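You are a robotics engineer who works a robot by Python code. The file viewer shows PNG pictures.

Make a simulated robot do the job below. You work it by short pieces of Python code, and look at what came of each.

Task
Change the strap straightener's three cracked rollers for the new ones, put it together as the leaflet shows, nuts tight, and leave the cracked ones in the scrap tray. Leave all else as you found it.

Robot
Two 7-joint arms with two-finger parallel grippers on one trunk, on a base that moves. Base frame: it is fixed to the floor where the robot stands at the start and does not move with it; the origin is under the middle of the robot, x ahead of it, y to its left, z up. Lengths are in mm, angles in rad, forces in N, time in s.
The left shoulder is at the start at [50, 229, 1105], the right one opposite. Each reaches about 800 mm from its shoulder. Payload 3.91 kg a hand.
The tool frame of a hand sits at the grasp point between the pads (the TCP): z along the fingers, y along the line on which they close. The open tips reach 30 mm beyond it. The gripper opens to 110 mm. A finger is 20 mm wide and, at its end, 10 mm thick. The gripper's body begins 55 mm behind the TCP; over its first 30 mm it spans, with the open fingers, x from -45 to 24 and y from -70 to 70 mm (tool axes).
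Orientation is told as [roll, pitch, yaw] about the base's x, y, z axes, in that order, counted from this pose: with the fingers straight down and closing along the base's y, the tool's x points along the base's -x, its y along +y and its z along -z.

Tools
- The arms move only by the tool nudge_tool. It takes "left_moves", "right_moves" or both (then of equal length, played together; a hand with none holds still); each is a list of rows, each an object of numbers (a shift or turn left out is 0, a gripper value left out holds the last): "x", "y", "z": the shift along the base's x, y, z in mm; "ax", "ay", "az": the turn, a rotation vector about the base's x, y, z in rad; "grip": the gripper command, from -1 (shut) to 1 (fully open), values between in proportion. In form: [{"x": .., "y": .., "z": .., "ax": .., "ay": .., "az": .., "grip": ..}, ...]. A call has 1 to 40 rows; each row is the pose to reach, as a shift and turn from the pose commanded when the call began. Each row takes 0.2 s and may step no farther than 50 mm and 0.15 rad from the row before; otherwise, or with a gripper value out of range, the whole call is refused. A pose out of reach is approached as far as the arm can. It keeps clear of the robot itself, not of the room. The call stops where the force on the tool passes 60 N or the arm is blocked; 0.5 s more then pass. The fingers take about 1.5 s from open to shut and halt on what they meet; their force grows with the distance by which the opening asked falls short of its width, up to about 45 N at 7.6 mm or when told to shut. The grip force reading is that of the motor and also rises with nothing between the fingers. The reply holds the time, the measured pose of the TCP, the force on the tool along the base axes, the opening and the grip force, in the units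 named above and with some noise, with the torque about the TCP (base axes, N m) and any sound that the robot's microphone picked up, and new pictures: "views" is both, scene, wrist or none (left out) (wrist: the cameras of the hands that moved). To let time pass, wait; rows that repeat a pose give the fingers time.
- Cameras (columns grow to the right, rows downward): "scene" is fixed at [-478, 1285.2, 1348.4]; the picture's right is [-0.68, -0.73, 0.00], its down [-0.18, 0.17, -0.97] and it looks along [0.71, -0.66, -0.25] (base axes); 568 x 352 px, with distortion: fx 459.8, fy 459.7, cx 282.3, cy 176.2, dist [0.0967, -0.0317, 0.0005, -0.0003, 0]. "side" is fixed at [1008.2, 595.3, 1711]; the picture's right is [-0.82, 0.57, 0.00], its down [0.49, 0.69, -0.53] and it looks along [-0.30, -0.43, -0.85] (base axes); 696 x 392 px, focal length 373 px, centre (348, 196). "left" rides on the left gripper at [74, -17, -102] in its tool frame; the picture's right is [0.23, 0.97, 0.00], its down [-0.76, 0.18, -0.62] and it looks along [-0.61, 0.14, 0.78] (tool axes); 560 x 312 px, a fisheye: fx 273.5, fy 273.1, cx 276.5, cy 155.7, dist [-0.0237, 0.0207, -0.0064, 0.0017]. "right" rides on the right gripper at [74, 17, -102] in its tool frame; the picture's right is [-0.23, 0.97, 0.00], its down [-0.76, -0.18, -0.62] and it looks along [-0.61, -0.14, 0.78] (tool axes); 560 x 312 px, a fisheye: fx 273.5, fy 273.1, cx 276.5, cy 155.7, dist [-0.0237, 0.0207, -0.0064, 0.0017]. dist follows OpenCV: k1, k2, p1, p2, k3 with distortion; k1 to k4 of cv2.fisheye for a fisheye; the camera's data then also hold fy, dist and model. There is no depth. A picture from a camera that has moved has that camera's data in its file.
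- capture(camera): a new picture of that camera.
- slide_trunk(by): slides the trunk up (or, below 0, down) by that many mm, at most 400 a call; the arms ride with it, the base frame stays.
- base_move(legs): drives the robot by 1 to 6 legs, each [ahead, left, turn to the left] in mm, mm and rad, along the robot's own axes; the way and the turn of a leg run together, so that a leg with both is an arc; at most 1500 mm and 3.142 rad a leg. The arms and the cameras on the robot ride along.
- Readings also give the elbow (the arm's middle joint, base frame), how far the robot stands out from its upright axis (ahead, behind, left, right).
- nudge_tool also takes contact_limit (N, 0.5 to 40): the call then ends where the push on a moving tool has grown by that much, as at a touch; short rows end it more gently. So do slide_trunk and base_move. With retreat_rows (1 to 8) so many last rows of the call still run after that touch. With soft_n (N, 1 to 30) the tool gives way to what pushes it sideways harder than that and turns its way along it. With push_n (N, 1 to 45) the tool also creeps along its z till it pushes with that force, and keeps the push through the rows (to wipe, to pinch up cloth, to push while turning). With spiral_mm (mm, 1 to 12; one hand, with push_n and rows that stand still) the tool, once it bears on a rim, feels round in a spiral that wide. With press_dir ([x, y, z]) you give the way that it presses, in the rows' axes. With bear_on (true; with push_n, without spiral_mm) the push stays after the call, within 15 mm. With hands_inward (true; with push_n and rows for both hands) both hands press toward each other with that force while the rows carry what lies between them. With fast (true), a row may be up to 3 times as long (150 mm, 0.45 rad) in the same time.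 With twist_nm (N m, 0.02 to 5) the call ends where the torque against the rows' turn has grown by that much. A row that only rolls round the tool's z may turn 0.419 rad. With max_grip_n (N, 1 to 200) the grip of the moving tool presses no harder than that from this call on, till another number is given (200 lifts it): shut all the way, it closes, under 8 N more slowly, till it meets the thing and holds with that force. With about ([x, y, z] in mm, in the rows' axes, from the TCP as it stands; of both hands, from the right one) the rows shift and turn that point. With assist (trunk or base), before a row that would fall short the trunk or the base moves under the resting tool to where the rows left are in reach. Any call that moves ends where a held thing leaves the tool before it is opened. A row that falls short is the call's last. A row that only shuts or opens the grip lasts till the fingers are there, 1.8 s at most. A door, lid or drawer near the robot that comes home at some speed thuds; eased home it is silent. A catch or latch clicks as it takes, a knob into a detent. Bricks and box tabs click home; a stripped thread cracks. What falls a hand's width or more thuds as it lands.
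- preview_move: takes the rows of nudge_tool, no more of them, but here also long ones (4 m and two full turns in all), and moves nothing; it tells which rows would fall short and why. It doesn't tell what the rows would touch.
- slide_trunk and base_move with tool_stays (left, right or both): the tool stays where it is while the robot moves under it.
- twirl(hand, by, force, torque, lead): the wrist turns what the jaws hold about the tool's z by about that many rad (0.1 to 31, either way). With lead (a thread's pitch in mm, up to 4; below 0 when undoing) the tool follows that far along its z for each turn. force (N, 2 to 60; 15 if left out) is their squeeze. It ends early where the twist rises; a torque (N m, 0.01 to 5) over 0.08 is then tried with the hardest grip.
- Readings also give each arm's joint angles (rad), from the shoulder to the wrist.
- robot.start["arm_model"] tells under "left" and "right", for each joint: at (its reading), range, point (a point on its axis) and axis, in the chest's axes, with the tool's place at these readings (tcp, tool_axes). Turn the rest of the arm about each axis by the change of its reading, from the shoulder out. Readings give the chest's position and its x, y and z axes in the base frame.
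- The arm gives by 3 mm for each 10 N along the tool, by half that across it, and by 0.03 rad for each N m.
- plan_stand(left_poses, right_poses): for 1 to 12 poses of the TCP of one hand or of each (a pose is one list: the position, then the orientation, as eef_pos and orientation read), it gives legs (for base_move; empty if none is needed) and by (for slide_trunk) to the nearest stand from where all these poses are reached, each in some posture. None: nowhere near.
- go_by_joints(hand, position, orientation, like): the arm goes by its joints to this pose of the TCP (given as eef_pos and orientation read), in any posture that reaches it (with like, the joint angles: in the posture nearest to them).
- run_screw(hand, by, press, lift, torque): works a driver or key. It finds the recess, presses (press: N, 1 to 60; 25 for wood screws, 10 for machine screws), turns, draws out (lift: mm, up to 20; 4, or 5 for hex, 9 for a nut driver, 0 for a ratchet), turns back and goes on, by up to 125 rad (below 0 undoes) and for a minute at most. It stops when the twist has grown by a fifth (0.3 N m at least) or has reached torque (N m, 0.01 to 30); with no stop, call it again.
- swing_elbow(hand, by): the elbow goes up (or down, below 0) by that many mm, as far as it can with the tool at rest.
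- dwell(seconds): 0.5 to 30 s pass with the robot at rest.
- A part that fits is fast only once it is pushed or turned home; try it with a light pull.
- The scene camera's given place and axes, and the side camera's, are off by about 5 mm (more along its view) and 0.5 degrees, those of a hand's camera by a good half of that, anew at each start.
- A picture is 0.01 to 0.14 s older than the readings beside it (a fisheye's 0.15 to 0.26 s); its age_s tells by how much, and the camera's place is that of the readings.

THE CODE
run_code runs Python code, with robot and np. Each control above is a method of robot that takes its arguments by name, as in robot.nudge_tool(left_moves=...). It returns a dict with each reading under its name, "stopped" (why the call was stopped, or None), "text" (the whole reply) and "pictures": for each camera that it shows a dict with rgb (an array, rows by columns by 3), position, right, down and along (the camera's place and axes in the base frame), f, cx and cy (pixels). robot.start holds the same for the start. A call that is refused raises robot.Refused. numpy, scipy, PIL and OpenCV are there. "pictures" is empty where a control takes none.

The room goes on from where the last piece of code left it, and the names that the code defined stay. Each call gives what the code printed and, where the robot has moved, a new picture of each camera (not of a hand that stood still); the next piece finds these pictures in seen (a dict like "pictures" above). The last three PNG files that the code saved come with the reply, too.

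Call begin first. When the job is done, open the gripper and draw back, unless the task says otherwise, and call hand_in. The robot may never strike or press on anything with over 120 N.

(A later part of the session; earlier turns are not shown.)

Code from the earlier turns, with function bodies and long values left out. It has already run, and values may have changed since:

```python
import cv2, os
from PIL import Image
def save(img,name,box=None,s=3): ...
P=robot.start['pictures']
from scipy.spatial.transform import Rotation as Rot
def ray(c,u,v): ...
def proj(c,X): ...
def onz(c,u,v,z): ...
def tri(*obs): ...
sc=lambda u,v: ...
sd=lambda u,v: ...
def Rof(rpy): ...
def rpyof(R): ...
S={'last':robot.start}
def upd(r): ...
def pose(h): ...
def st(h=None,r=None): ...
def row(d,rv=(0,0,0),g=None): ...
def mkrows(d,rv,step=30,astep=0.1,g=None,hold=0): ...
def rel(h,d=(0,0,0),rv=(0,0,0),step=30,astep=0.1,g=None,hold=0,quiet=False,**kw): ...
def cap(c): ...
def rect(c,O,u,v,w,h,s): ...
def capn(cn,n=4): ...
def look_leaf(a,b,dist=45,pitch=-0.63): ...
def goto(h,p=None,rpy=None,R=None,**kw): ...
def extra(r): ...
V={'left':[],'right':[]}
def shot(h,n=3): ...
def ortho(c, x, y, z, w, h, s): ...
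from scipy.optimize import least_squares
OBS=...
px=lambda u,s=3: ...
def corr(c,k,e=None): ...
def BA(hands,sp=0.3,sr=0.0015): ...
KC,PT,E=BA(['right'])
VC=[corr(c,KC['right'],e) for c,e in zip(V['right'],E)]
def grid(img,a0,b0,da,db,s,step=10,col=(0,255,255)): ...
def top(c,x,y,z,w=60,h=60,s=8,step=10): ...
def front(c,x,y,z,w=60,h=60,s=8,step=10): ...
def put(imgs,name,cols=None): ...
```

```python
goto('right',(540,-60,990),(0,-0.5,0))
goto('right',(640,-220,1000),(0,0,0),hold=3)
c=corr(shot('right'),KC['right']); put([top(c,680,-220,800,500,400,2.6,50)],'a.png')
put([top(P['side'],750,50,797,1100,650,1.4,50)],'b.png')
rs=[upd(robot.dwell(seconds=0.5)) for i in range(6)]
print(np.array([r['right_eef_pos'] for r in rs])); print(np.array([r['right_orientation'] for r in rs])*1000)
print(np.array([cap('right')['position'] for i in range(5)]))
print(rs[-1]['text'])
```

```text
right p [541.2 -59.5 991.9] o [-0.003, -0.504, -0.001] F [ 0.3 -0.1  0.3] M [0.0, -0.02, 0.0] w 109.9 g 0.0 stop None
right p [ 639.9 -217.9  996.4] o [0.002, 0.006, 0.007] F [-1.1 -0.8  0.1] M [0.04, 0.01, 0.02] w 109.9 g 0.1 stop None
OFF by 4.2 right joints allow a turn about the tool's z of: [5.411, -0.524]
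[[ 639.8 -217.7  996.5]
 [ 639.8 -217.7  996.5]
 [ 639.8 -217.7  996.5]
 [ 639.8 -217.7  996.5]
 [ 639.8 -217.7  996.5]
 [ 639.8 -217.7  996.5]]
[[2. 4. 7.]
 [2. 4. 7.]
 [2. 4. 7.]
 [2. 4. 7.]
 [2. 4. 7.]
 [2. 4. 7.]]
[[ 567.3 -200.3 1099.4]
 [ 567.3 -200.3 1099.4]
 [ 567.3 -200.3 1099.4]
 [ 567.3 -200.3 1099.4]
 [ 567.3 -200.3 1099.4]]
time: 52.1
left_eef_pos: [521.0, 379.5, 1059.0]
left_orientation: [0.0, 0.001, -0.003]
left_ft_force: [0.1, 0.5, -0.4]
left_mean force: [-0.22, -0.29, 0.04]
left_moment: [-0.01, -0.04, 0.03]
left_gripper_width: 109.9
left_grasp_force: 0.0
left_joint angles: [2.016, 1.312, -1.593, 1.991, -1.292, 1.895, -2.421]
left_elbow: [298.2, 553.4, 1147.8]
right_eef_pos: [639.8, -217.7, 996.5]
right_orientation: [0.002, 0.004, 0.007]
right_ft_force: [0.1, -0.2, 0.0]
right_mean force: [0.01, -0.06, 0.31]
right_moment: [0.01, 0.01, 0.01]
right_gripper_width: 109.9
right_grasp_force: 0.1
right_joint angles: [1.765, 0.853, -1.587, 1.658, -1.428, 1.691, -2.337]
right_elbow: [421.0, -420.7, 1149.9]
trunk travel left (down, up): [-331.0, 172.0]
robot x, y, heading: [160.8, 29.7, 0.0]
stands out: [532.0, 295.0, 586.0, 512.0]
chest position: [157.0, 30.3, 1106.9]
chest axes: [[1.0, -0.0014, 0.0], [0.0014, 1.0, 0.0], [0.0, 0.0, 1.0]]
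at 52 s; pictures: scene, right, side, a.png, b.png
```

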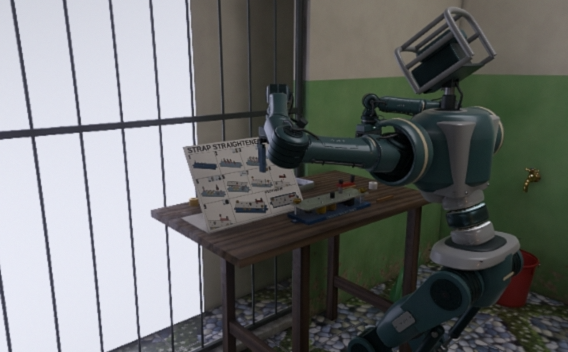

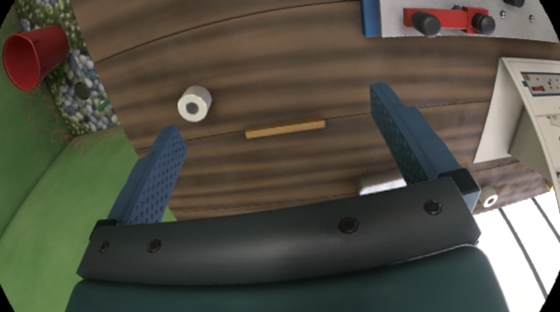

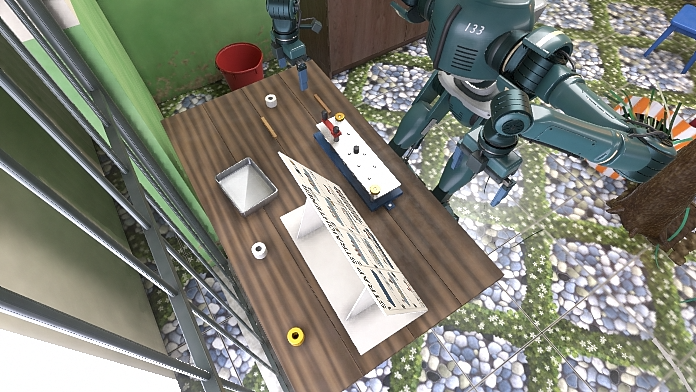

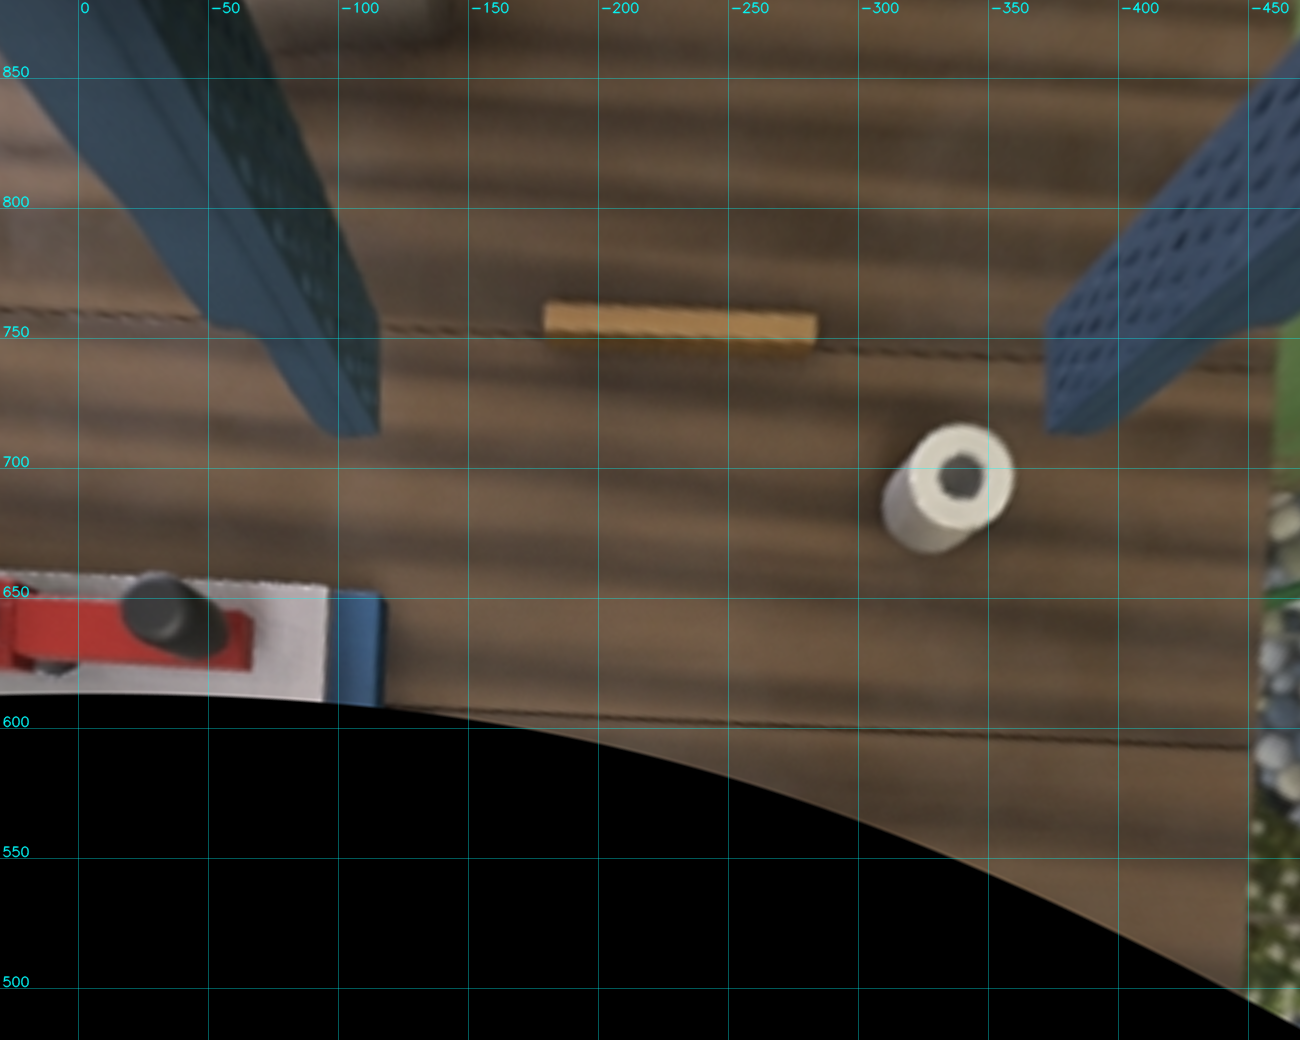

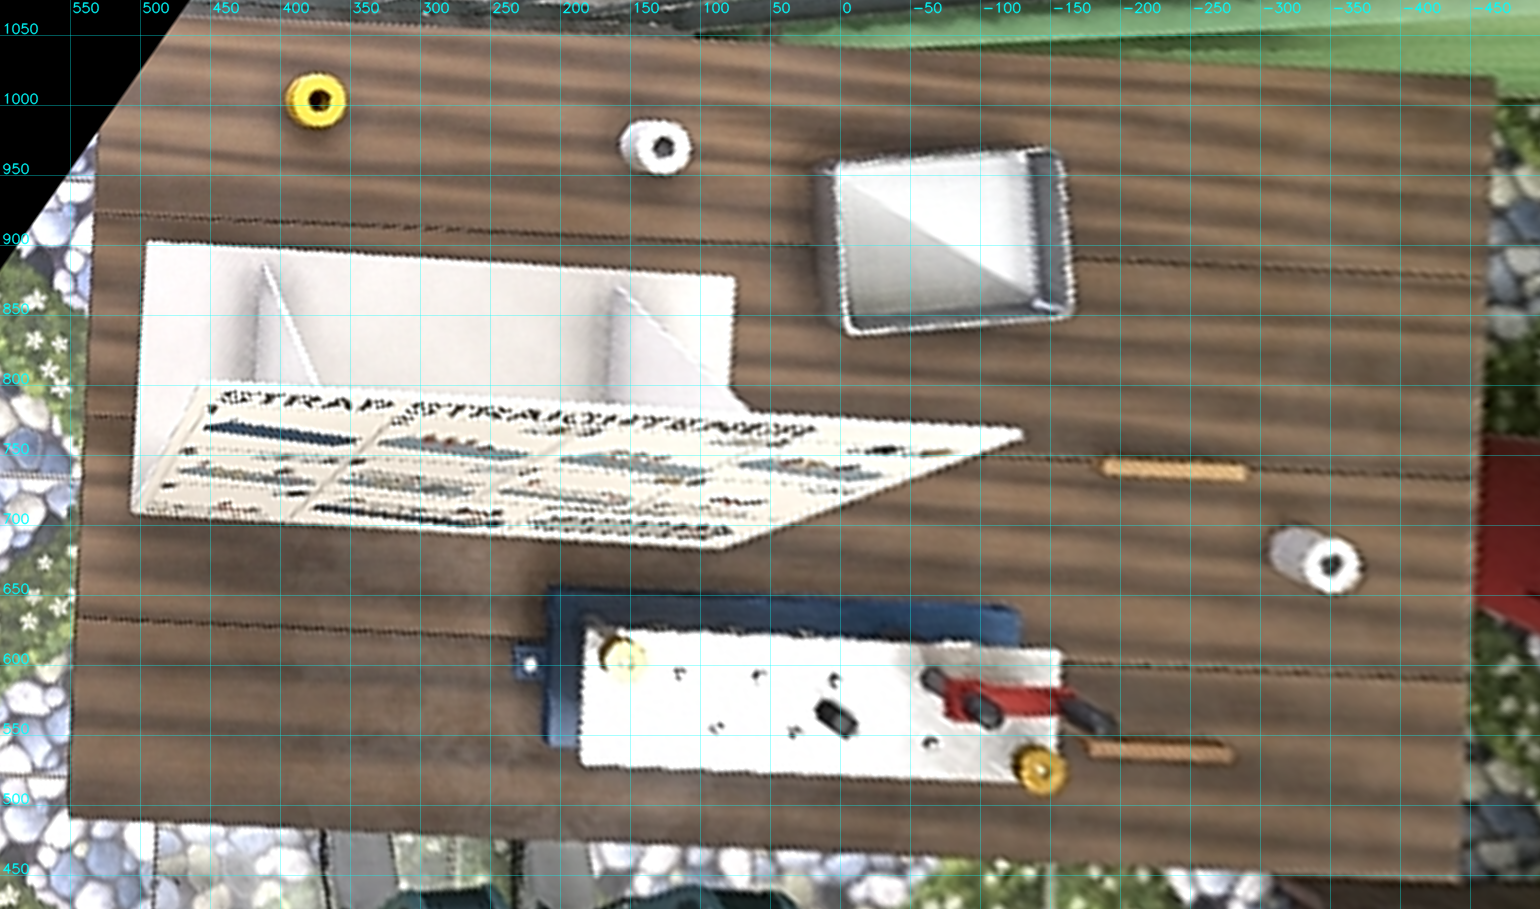

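```python
def fine(h,p,rpy=None,R=None,tol=0.3,atol=0.004,n=4,**kw):
    if rpy is not None: R=Rof(rpy)
    p0,R_=pose(h)
    p=np.array([p0[i] if p[i] is None else p[i] for i in range(3)],float)
    if R is None: R=R_
    for i in range(n):
        p0,Rc=pose(h); d=p-p0; rv=Rot.from_matrix(R@Rc.T).as_rotvec()
        if np.linalg.norm(d)<tol and np.linalg.norm(rv)<atol: break
        r=rel(h,d,rv,hold=2,quiet=True,**kw)
        if r['stopped']: print(extra(r)); break
    st(h)
    e=np.linalg.norm(pose(h)[0]-p)
    if e>1.5: print('OFF',round(e,1),extra(S['last']))
    return S['last']
def G(w): return 2*w/110-1
def grip(h,w=None,**kw):
    g=-1 if w is None else G(w)
    r=upd(robot.nudge_tool(**{h+'_moves':[dict(grip=float(g))]*3},**kw)); st(h); return r
YAW=-0.047
goto('right',(590,-385,900),(0,0,0),g=-1)
fine('right',(590,-385,845),(0,0,0))
c=shot('right'); save(c,'a.png',(200,40,380,200),6)
print(proj(corr(c,KC['right']),[pose('right')[0]+pose('right')[1]@np.array(v) for v in ([10,0,30.],[-10,0,30.])]))
r=rel('right',(0,0,-30),step=1.0,contact_limit=3); print(extra(r))
r=upd(robot.dwell(seconds=0.6)); st('right'); print(r['right_mean force'])
rel('right',(0,0,20))
```

```text
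right p [ 589.4 -388.1  899.6] o [0.004, 0.002, -0.001] F [-0.1 -0.6  0.4] M [0.01, 0.0, -0.02] w 0.0 g 34.7 stop None
right p [ 590.  -384.4  845.9] o [0.002, 0.004, -0.001] F [-0.6  0.3  0.4] M [-0.03, -0.02, 0.03] w 0.0 g 34.8 stop None
[[266.62  97.74]
 [275.23 127.85]]
right p [ 589.6 -385.3  830.1] o [0.002, 0.004, -0.001] F [ 0.2 -0.9  0.1] M [-0.01, -0.02, -0.01] w 0.0 g 35.0 stop stopped in row 18 (right hand): the force on the tool changed by as much as was asked; the commanded pose now lies on the row's line, as far along as the tool got
right joints allow a turn about the tool's z of: [5.585, -0.175] | stopped in row 18 (right hand): the force on the tool changed by as much as was asked; the commanded pose now lies on the row's line, as far along as the tool got
right p [ 589.6 -385.3  830.1] o [0.002, 0.004, -0.001] F [ 0.8 -0.7  0.6] M [-0.04, 0.02, 0.0] w 0.0 g 34.5 stop None
[-0.34, 0.14, 0.16]
right p [ 587.5 -387.   852.4] o [0.002, 0.003, -0.001] F [-0.7 -0.3  0. ] M [-0.03, 0.01, 0.0] w 0.0 g 34.8 stop None
at 62 s; pictures: scene, right, side, a.png
```

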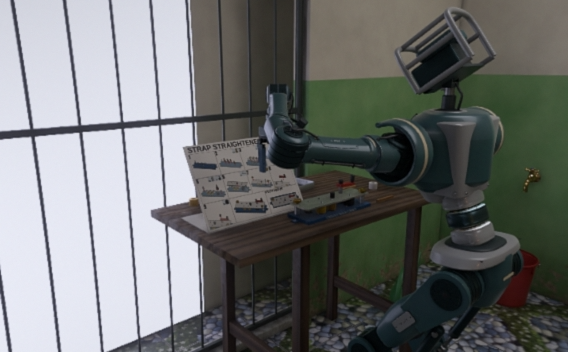

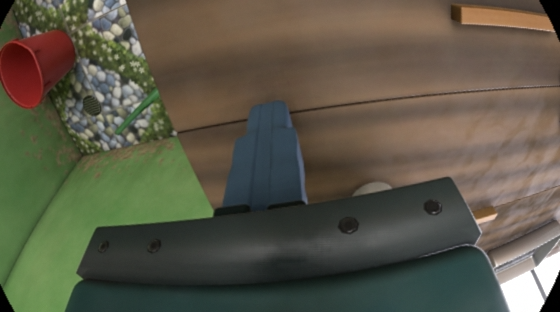

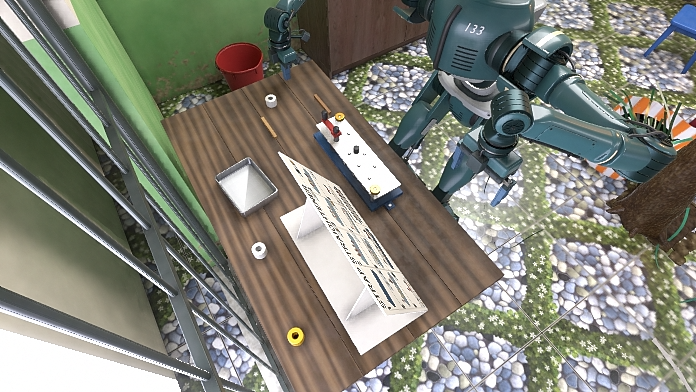

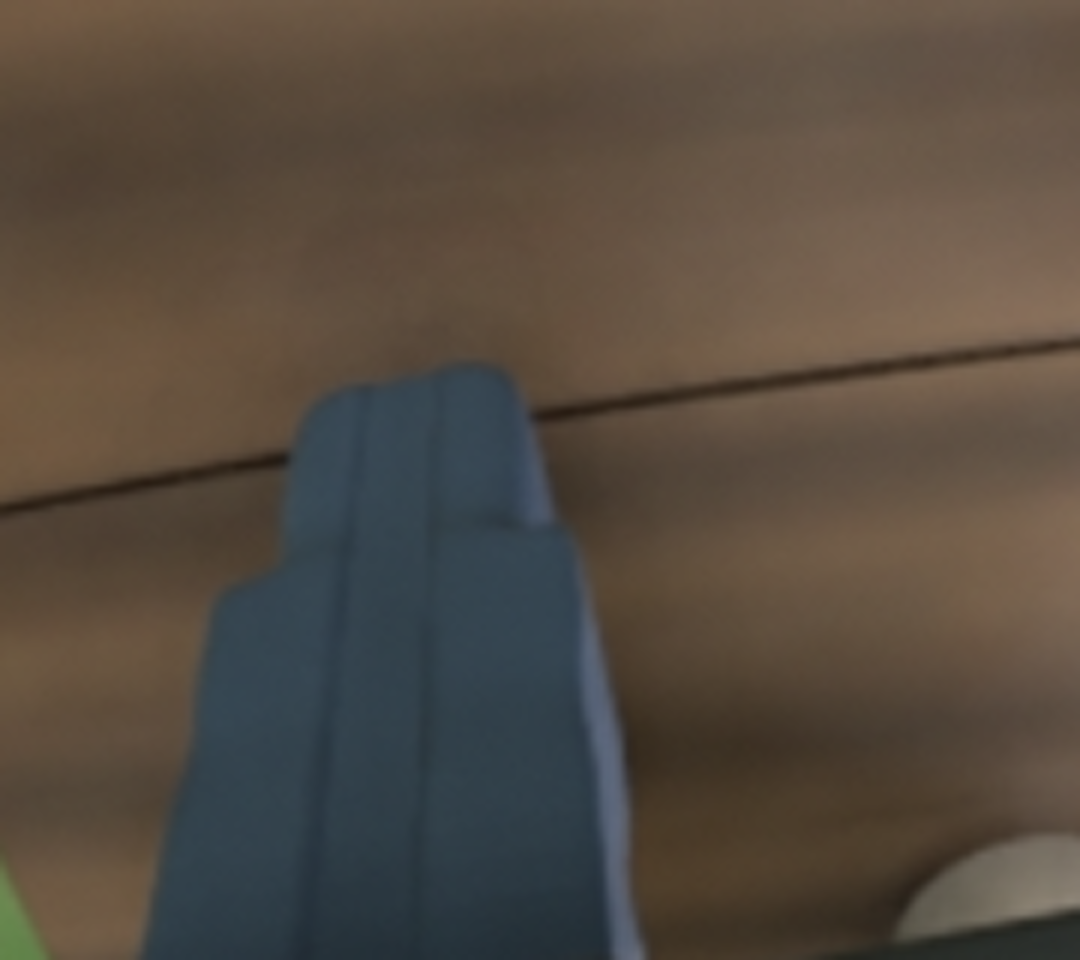

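```python
YR=-np.pi/2+YAW
def C(h,n=3):
    c=corr(shot(h,n),KC[h]); c['tcp']=pose(h); return c
goto('right',(590,-380,980),g=G(40))
goto('right',(619,-28,980),(0,0,YR))
fine('right',(619.3,-28.3,945),(0,0,YR))
c1=C('right')
fine('right',(619.3,-28.3,923),(0,0,YR),contact_limit=5)
c2=C('right')
put([top(c,619,-28,904,70,70,9) for c in (c1,c2)],'a.png')
save(c2,'b.png',(150,0,420,220),4)
```

```text
right p [ 592.6 -379.1  978.4] o [0.004, -0.002, -0.001] F [ 0.5  0.8 -1. ] M [-0.01, 0.01, 0.01] w 40.2 g 0.0 stop None
right p [617.6 -26.6 979.7] o [-0.003, -0.001, -1.619] F [ 0.2 -0.2 -0.3] M [0.04, 0.04, -0.02] w 40.2 g 0.1 stop None
right p [620.1 -29.3 946.5] o [0.001, 0.0, -1.617] F [ 0.3 -0.2 -0.2] M [-0.03, 0.01, -0.02] w 40.2 g 0.1 stop None
OFF 2.0 right joints allow a turn about the tool's z of: [3.316, -2.618]
right p [618.4 -27.6 924.3] o [0.001, 0.0, -1.617] F [-0.3 -0.2 -0.7] M [0.01, -0.02, 0.02] w 40.2 g 0.0 stop None
OFF 1.7 right joints allow a turn about the tool's z of: [3.316, -2.618]
at 75 s; pictures: scene, right, side, a.png, b.png
```

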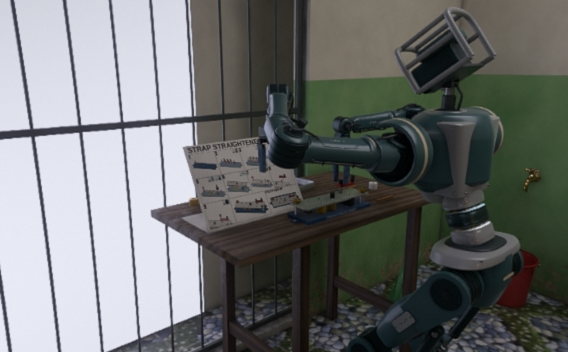

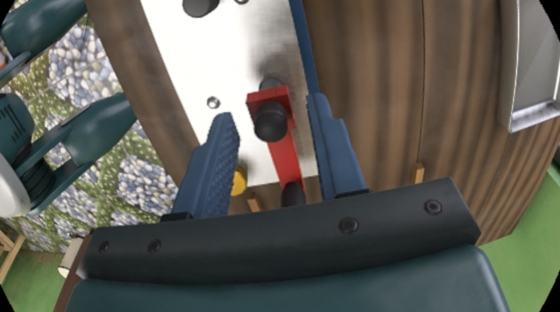

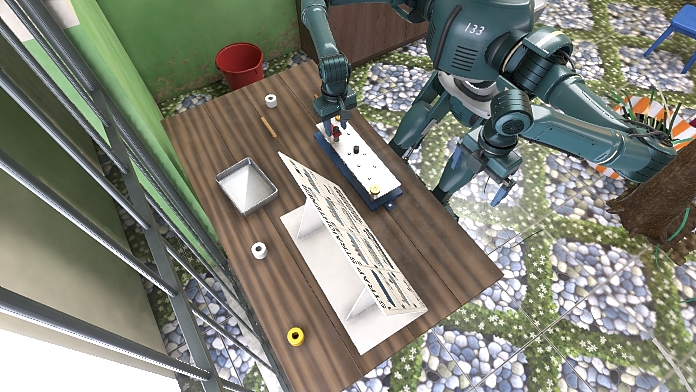

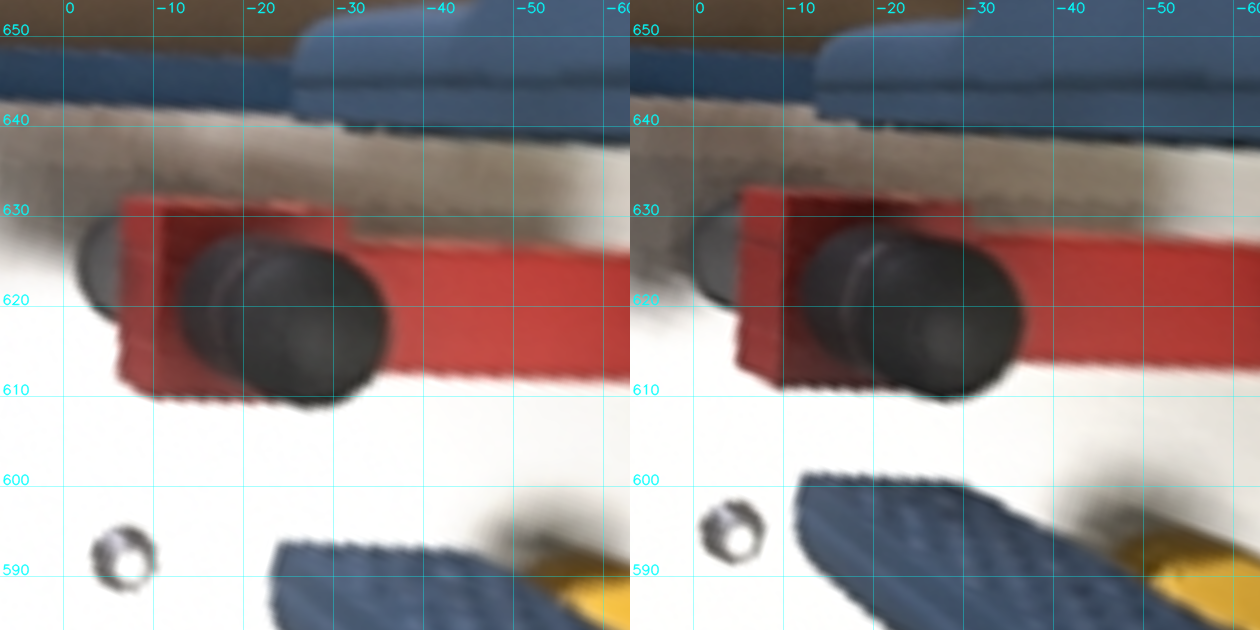

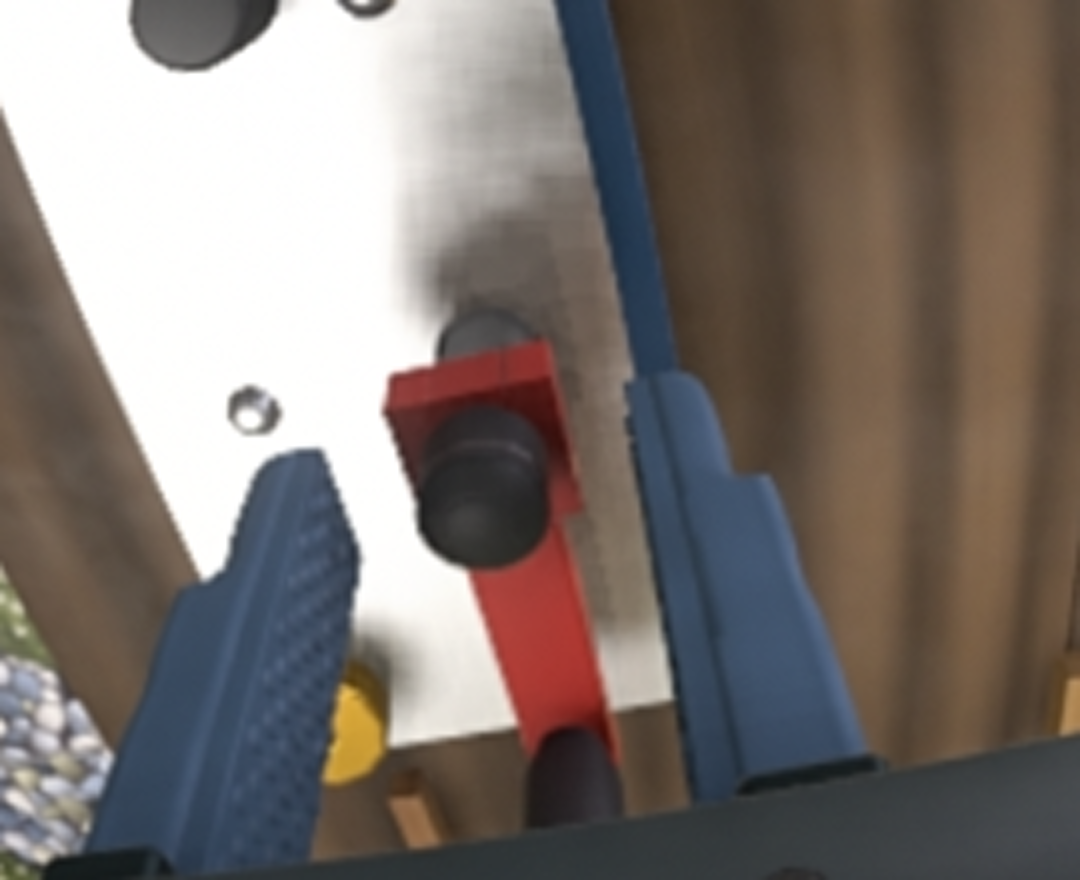

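```python
rel('right',(0,0,40),step=10,hold=2)
cmd=np.zeros(3); p00=pose('right')[0]
def t(d,hold=2,step=30):
    global cmd
    r=rel('right',d,hold=hold,quiet=True,step=step); cmd=cmd+d
    print('d',d,'cmd',cmd,'err',pose('right')[0]-p00-cmd,np.round(r['right_orientation'],3).tolist(),r['time'],r['chest position'])
for d in [(0,0,0),(0,0,0),(.5,0,0),(.5,0,0),(.5,0,0),(.5,0,0),(0,0,0),(-1,0,0),(-1,0,0),(-1,0,0),(0,1,0),(0,1,0),(0,-1,0),(0,-1,0),(0,0,-1),(0,0,-1),(0,0,-1),(0,0,-1),(0,0,-5),(0,0,-5),(0,0,5),(0,0,5),(0,0,0),(5,0,0),(-5,0,0)]: t(np.array(d,float))
```

```text
right p [617.5 -28.9 963.9] o [-0.001, 0.001, -1.617] F [-0.5 -0.1 -0.7] M [0.0, 0.02, -0.01] w 40.2 g 0.1 stop None
d [0. 0. 0.] cmd [0. 0. 0.] err [-0.1  0.2  0.2] [0.001, 0.0, -1.617] 76.5 [157.8, 29.9, 1106.8]
d [0. 0. 0.] cmd [0. 0. 0.] err [-0.1  0.2  0.1] [0.001, 0.0, -1.617] 77.2 [157.8, 29.9, 1106.8]
d [0.5 0.  0. ] cmd [0.5 0.  0. ] err [ 1.1  0.  -2.1] [0.001, 0.0, -1.617] 77.9 [157.8, 29.9, 1106.8]
d [0.5 0.  0. ] cmd [1. 0. 0.] err [ 0.6  0.1 -2.1] [0.001, 0.0, -1.617] 78.6 [157.8, 29.9, 1106.8]
d [0.5 0.  0. ] cmd [1.5 0.  0. ] err [ 0.1  0.  -2.1] [0.001, 0.0, -1.617] 79.3 [157.8, 29.9, 1106.8]
d [0.5 0.  0. ] cmd [2. 0. 0.] err [-0.4  0.  -2.1] [0.001, 0.0, -1.617] 80.0 [157.8, 29.9, 1106.8]
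d [0. 0. 0.] cmd [2. 0. 0.] err [ 0.  -0.4 -1.6] [0.001, -0.001, -1.625] 80.7 [157.8, 29.9, 1106.8]
d [-1.  0.  0.] cmd [1. 0. 0.] err [ 0.8 -0.2 -1.9] [-0.001, -0.001, -1.625] 81.4 [157.8, 29.9, 1106.8]
d [-1.  0.  0.] cmd [0. 0. 0.] err [ 0.4 -0.1 -1.3] [0.001, -0.001, -1.625] 82.1 [157.8, 29.9, 1106.8]
d [-1.  0.  0.] cmd [-1.  0.  0.] err [ 0.2  0.7 -1. ] [0.001, -0.001, -1.625] 82.8 [157.8, 29.9, 1106.8]
d [0. 1. 0.] cmd [-1.  1.  0.] err [-0.3  0.9 -0.6] [-0.001, -0.001, -1.625] 83.5 [157.8, 29.9, 1106.8]
d [0. 1. 0.] cmd [-1.  2.  0.] err [ 0.7  1.3 -1. ] [-0.001, -0.001, -1.625] 84.2 [157.8, 29.8, 1106.8]
d [ 0. -1.  0.] cmd [-1.  1.  0.] err [ 0.1  0.5 -0.1] [-0.001, -0.001, -1.625] 84.9 [157.8, 29.9, 1106.8]
d [ 0. -1.  0.] cmd [-1.  0.  0.] err [-0.4  0.8 -1.4] [0.001, -0.001, -1.625] 85.6 [157.8, 29.9, 1106.8]
d [ 0.  0. -1.] cmd [-1.  0. -1.] err [-0.7  0.9 -1. ] [0.001, -0.001, -1.625] 86.3 [157.8, 29.9, 1106.8]
d [ 0.  0. -1.] cmd [-1.  0. -2.] err [-0.2  0.7 -1.7] [0.001, -0.001, -1.625] 87.2 [157.8, 29.9, 1106.8]
d [ 0.  0. -1.] cmd [-1.  0. -3.] err [ 0.4  0.7 -0.4] [0.001, -0.001, -1.625] 87.9 [157.8, 29.9, 1106.8]
d [ 0.  0. -1.] cmd [-1.  0. -4.] err [ 1.2  0.9 -0.9] [0.001, -0.001, -1.625] 88.6 [157.8, 29.9, 1106.8]
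d [ 0.  0. -5.] cmd [-1.  0. -9.] err [-0.1  1.5 -0.5] [-0.001, -0.001, -1.625] 89.3 [157.8, 29.9, 1106.8]
d [ 0.  0. -5.] cmd [ -1.   0. -14.] err [ 0.7 -0.5 -2.2] [-0.001, -0.001, -1.625] 90.0 [157.8, 29.9, 1106.8]
d [0. 0. 5.] cmd [-1.  0. -9.] err [-0.3  0.7  0.2] [0.001, 0.001, -1.625] 90.7 [157.8, 29.9, 1106.8]
d [0. 0. 5.] cmd [-1.  0. -4.] err [-1.   0.7 -1.5] [0.001, -0.001, -1.625] 91.4 [157.9, 29.8, 1106.8]
d [0. 0. 0.] cmd [-1.  0. -4.] err [-1.   0.8 -1.4] [0.001, -0.001, -1.625] 92.1 [157.8, 29.9, 1106.8]
d [5. 0. 0.] cmd [ 4.  0. -4.] err [0.2 1.1 0. ] [-0.001, -0.001, -1.625] 92.8 [157.8, 29.9, 1106.8]
d [-5.  0.  0.] cmd [-1.  0. -4.] err [0.9 0.2 0.2] [0.001, -0.001, -1.625] 93.5 [157.8, 29.9, 1106.8]
at 94 s; pictures: scene, right, side
```

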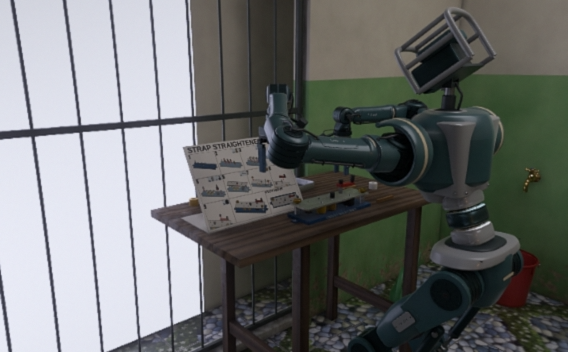

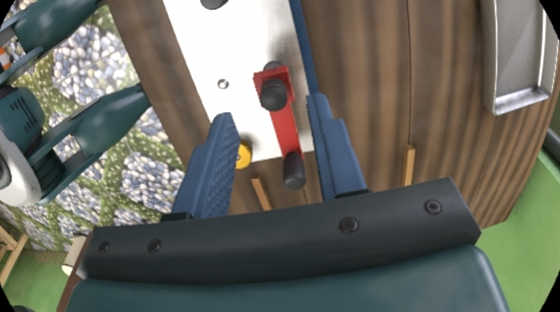

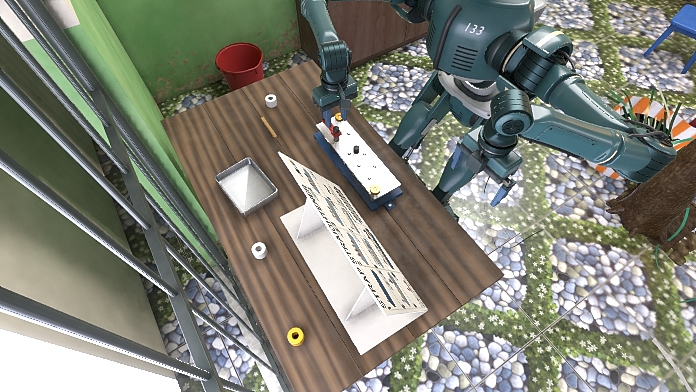

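```python
def fine(h,p,rpy=None,R=None,tol=0.5,ztol=0.8,atol=0.008,n=10,step=20,**kw):
    if rpy is not None: R=Rof(rpy)
    p0,R_=pose(h)
    p=np.array([p0[i] if p[i] is None else p[i] for i in range(3)],float)
    if R is None: R=R_
    for i in range(n):
        p0,Rc=pose(h); d=p-p0; rv=Rot.from_matrix(R@Rc.T).as_rotvec()
        if np.linalg.norm(d[:2])<tol and abs(d[2])<ztol and np.linalg.norm(rv)<atol: break
        k=1 if np.linalg.norm(d)>3 else 0.5
        kr=1 if np.linalg.norm(rv)>0.015 else 0.5
        r=rel(h,d*k,rv*kr,hold=1,quiet=True,step=step,**kw)
        if r['stopped']: print(extra(r)); break
    st(h)
    e=np.linalg.norm(pose(h)[0]-p)
    if e>1.5: print('OFF',round(e,1),extra(S['last']))
    return S['last']
def F(h,t=0.6):
    r=upd(robot.dwell(seconds=t)); f=np.array(r[h+'_mean force']); print(h,'mean F',f,'M',r[h+'_moment'],'p',r[h+'_eef_pos']); return f
fine('right',(619.2,-27.8,930),(0,0,YR))
fine('right',(619.2,-27.8,922.5),(0,0,YR))
grip('right',None,max_grip_n=35); F('right')
c3=C('right'); CAPGRIP=pose('right')
r=rel('right',(0,0,14),step=1,contact_limit=14,hold=0); print(extra(r)); F('right')
c4=C('right')
put([cv2.resize(c['rgb'][0:220,150:420],None,fx=3,fy=3,interpolation=cv2.INTER_CUBIC) for c in (c3,c4)],'a.png')
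```

```text
right p [619.3 -27.9 929.8] o [0.0, -0.007, -1.611] F [0.9 0.3 1.1] M [-0.02, -0.03, -0.01] w 40.2 g 0.1 stop None
right p [618.7 -28.5 922.7] o [0.005, -0.004, -1.613] F [ 0.2 -0.6 -0.6] M [0.01, -0.01, -0.03] w 40.2 g 0.1 stop None
right p [618.6 -28.4 922.7] o [0.003, -0.002, -1.616] F [-0.7  0.9  0.1] M [0.01, 0.01, -0.02] w 17.0 g 30.7 stop None
right mean F [-0.06 -0.04  0.33] M [0.03, 0.01, -0.01] p [618.6, -28.4, 922.7]
right p [618.  -28.  935.3] o [0.003, -0.002, -1.616] F [ 0.2  0.5 -0.3] M [0.0, 0.0, -0.02] w 17.0 g 30.8 stop None
right joints allow a turn about the tool's z of: [3.316, -2.618] | heard: pop
right mean F [ 0.26 -0.12  0.18] M [0.0, 0.01, 0.04] p [618.0, -28.0, 935.5]
at 110 s; pictures: scene, right, side, a.png
```

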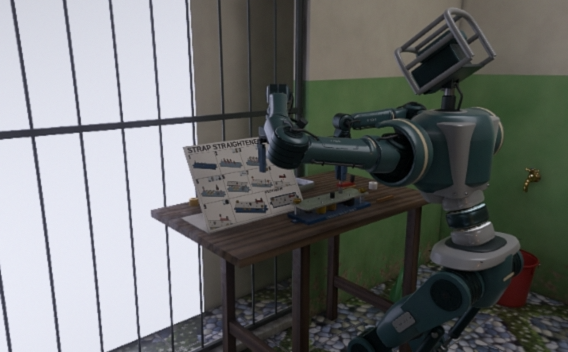

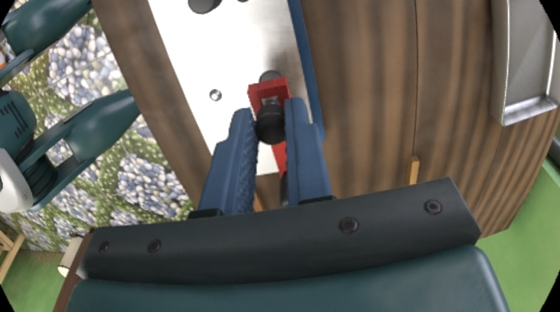

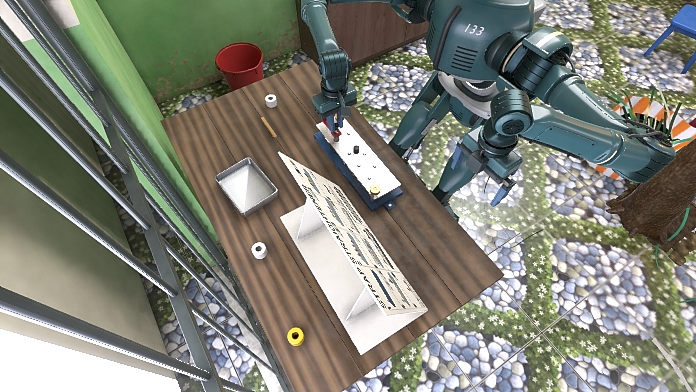

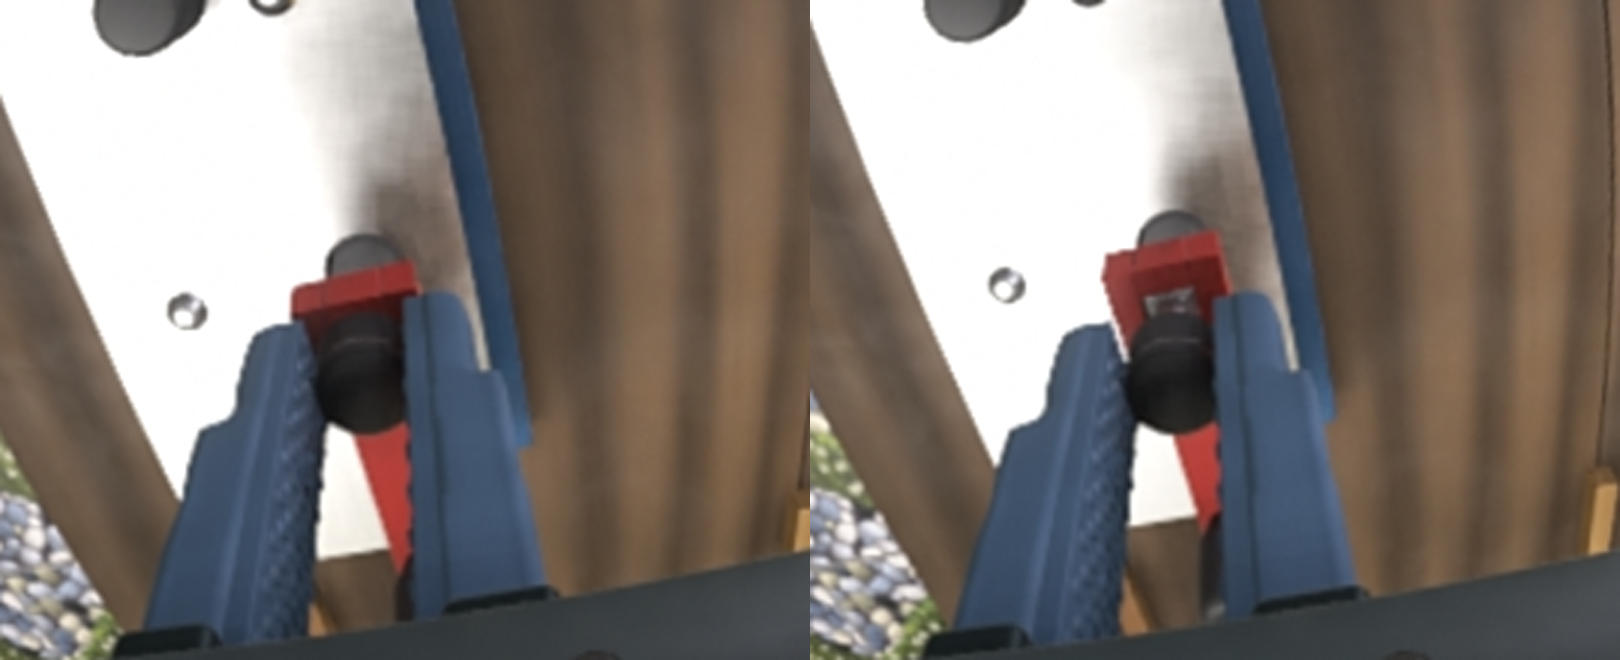

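```python
def touch(h,dz,lim=3,step=1.0,**kw):
    r=rel(h,(0,0,-dz),step=max(step,dz/39.),contact_limit=lim,quiet=True,**kw)
    if not r['stopped']: st(h)
    e=extra(r)
    if 'heard' in e: print(e[e.index('heard'):])
    return r
rel('right',(0,0,40),step=10)
c5=C('right')
goto('right',(590,-385,975))
fine('right',(590,-385,845),(0,0,YR))
touch('right',18,2.5); F('right')
CAPPARK=pose('right')
grip('right',40)
c6=C('right')
rel('right',(0,0,60),step=15)
c7=C('right')
put([cv2.resize(c['rgb'][0:220,150:420],None,fx=2,fy=2,interpolation=cv2.INTER_CUBIC) for c in (c5,c6,c7)],'a.png')
```

```text
right p [618.2 -27.7 975.5] o [0.003, -0.002, -1.615] F [ 1.  -0.4  0.2] M [0.02, -0.01, -0.02] w 17.0 g 31.0 stop None
right p [ 588.6 -384.8  977.2] o [0.003, -0.002, -1.616] F [ 0.4 -0.1 -1.5] M [-0.03, 0.0, 0.0] w 17.0 g 30.6 stop None
right p [ 589.7 -386.5  844.6] o [-0.004, 0.004, -1.617] F [ 0.7 -0.6 -0.5] M [-0.01, -0.01, 0.01] w 17.0 g 30.4 stop None
OFF 1.6 right joints allow a turn about the tool's z of: [4.014, -1.92]
right p [ 590.7 -385.4  832.6] o [-0.004, 0.004, -1.617] F [-1.2  0.7 -0.5] M [0.03, 0.02, 0.02] w 17.0 g 30.7 stop stopped in row 14 (right hand): the force on the tool changed by as much as was asked; the commanded pose now lies on the row's line, as far along as the tool got
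right mean F [ 0.45 -0.1   0.21] M [0.04, 0.0, 0.01] p [590.7, -385.5, 832.6]
right p [ 590.5 -385.3  832.7] o [0.005, -0.002, -1.616] F [-0.1 -0.1  0. ] M [-0.01, -0.01, -0.02] w 40.0 g 0.0 stop None
right p [ 590.  -384.4  891.1] o [0.007, 0.0, -1.616] F [-0.3 -0.4  0.4] M [0.0, 0.0, -0.04] w 40.0 g 0.1 stop None
at 128 s; pictures: scene, right, side, a.png
```

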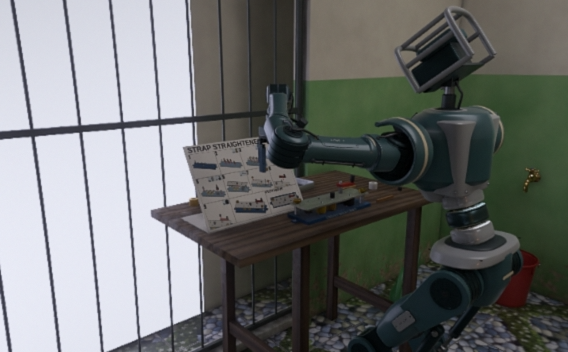

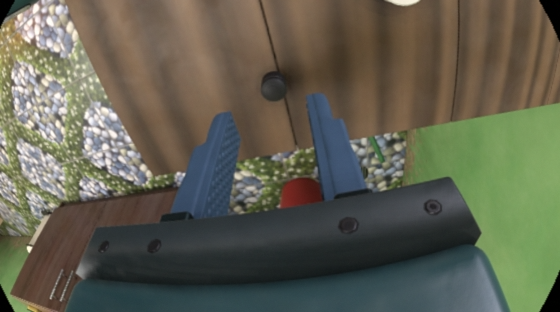

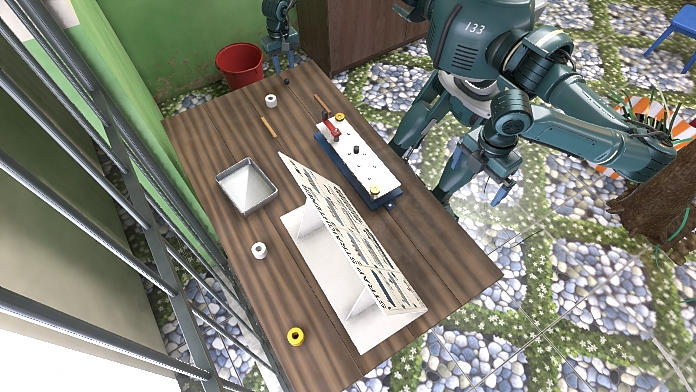

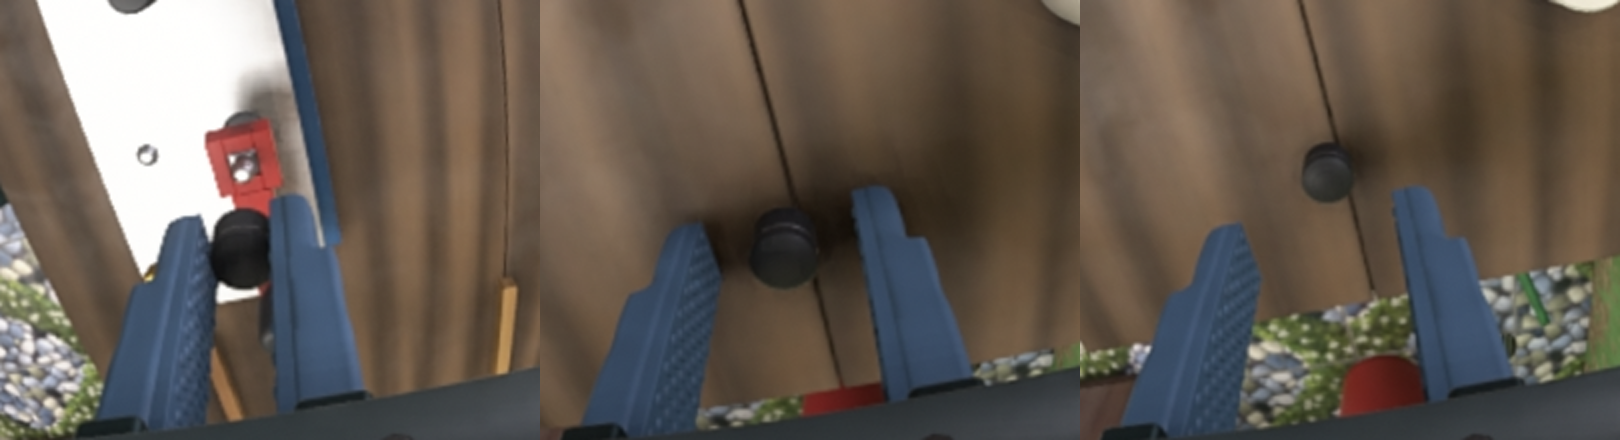

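```python
goto('right',(590,-385,980))
goto('right',(619,-70,980))
fine('right',(615,-72,952),(0,0,YR),n=3)
c1=C('right',5)
fine('right',(619,-28,940),(0,0,YR),n=3)
c2=C('right',5)
put([top(c1,619,-28,890,44,44,16,5),top(c2,619,-28,890,44,44,16,5)],'a.png')
put([top(c1,617,-55,888,120,50,12,10)],'b.png')
```

```text
right p [ 589.1 -385.5  982.2] o [0.007, -0.002, -1.616] F [-0.1 -0.1  0.9] M [0.01, 0.02, -0.02] w 40.0 g 0.1 stop None
right p [620.6 -68.  980.2] o [0.005, -0.004, -1.616] F [ 0.7 -0.4 -0.1] M [-0.02, -0.03, 0.04] w 40.0 g 0.1 stop None
right p [614.6 -71.7 951.4] o [0.005, -0.003, -1.625] F [-0.2 -0.2  0.1] M [0.02, 0.01, -0.01] w 40.0 g 0.0 stop None
right p [618.6 -27.4 939.6] o [0.005, 0.0, -1.616] F [ 0.1 -0.2  0.2] M [0.0, 0.02, -0.01] w 40.0 g 0.1 stop None
at 136 s; pictures: scene, right, side, a.png, b.png
```

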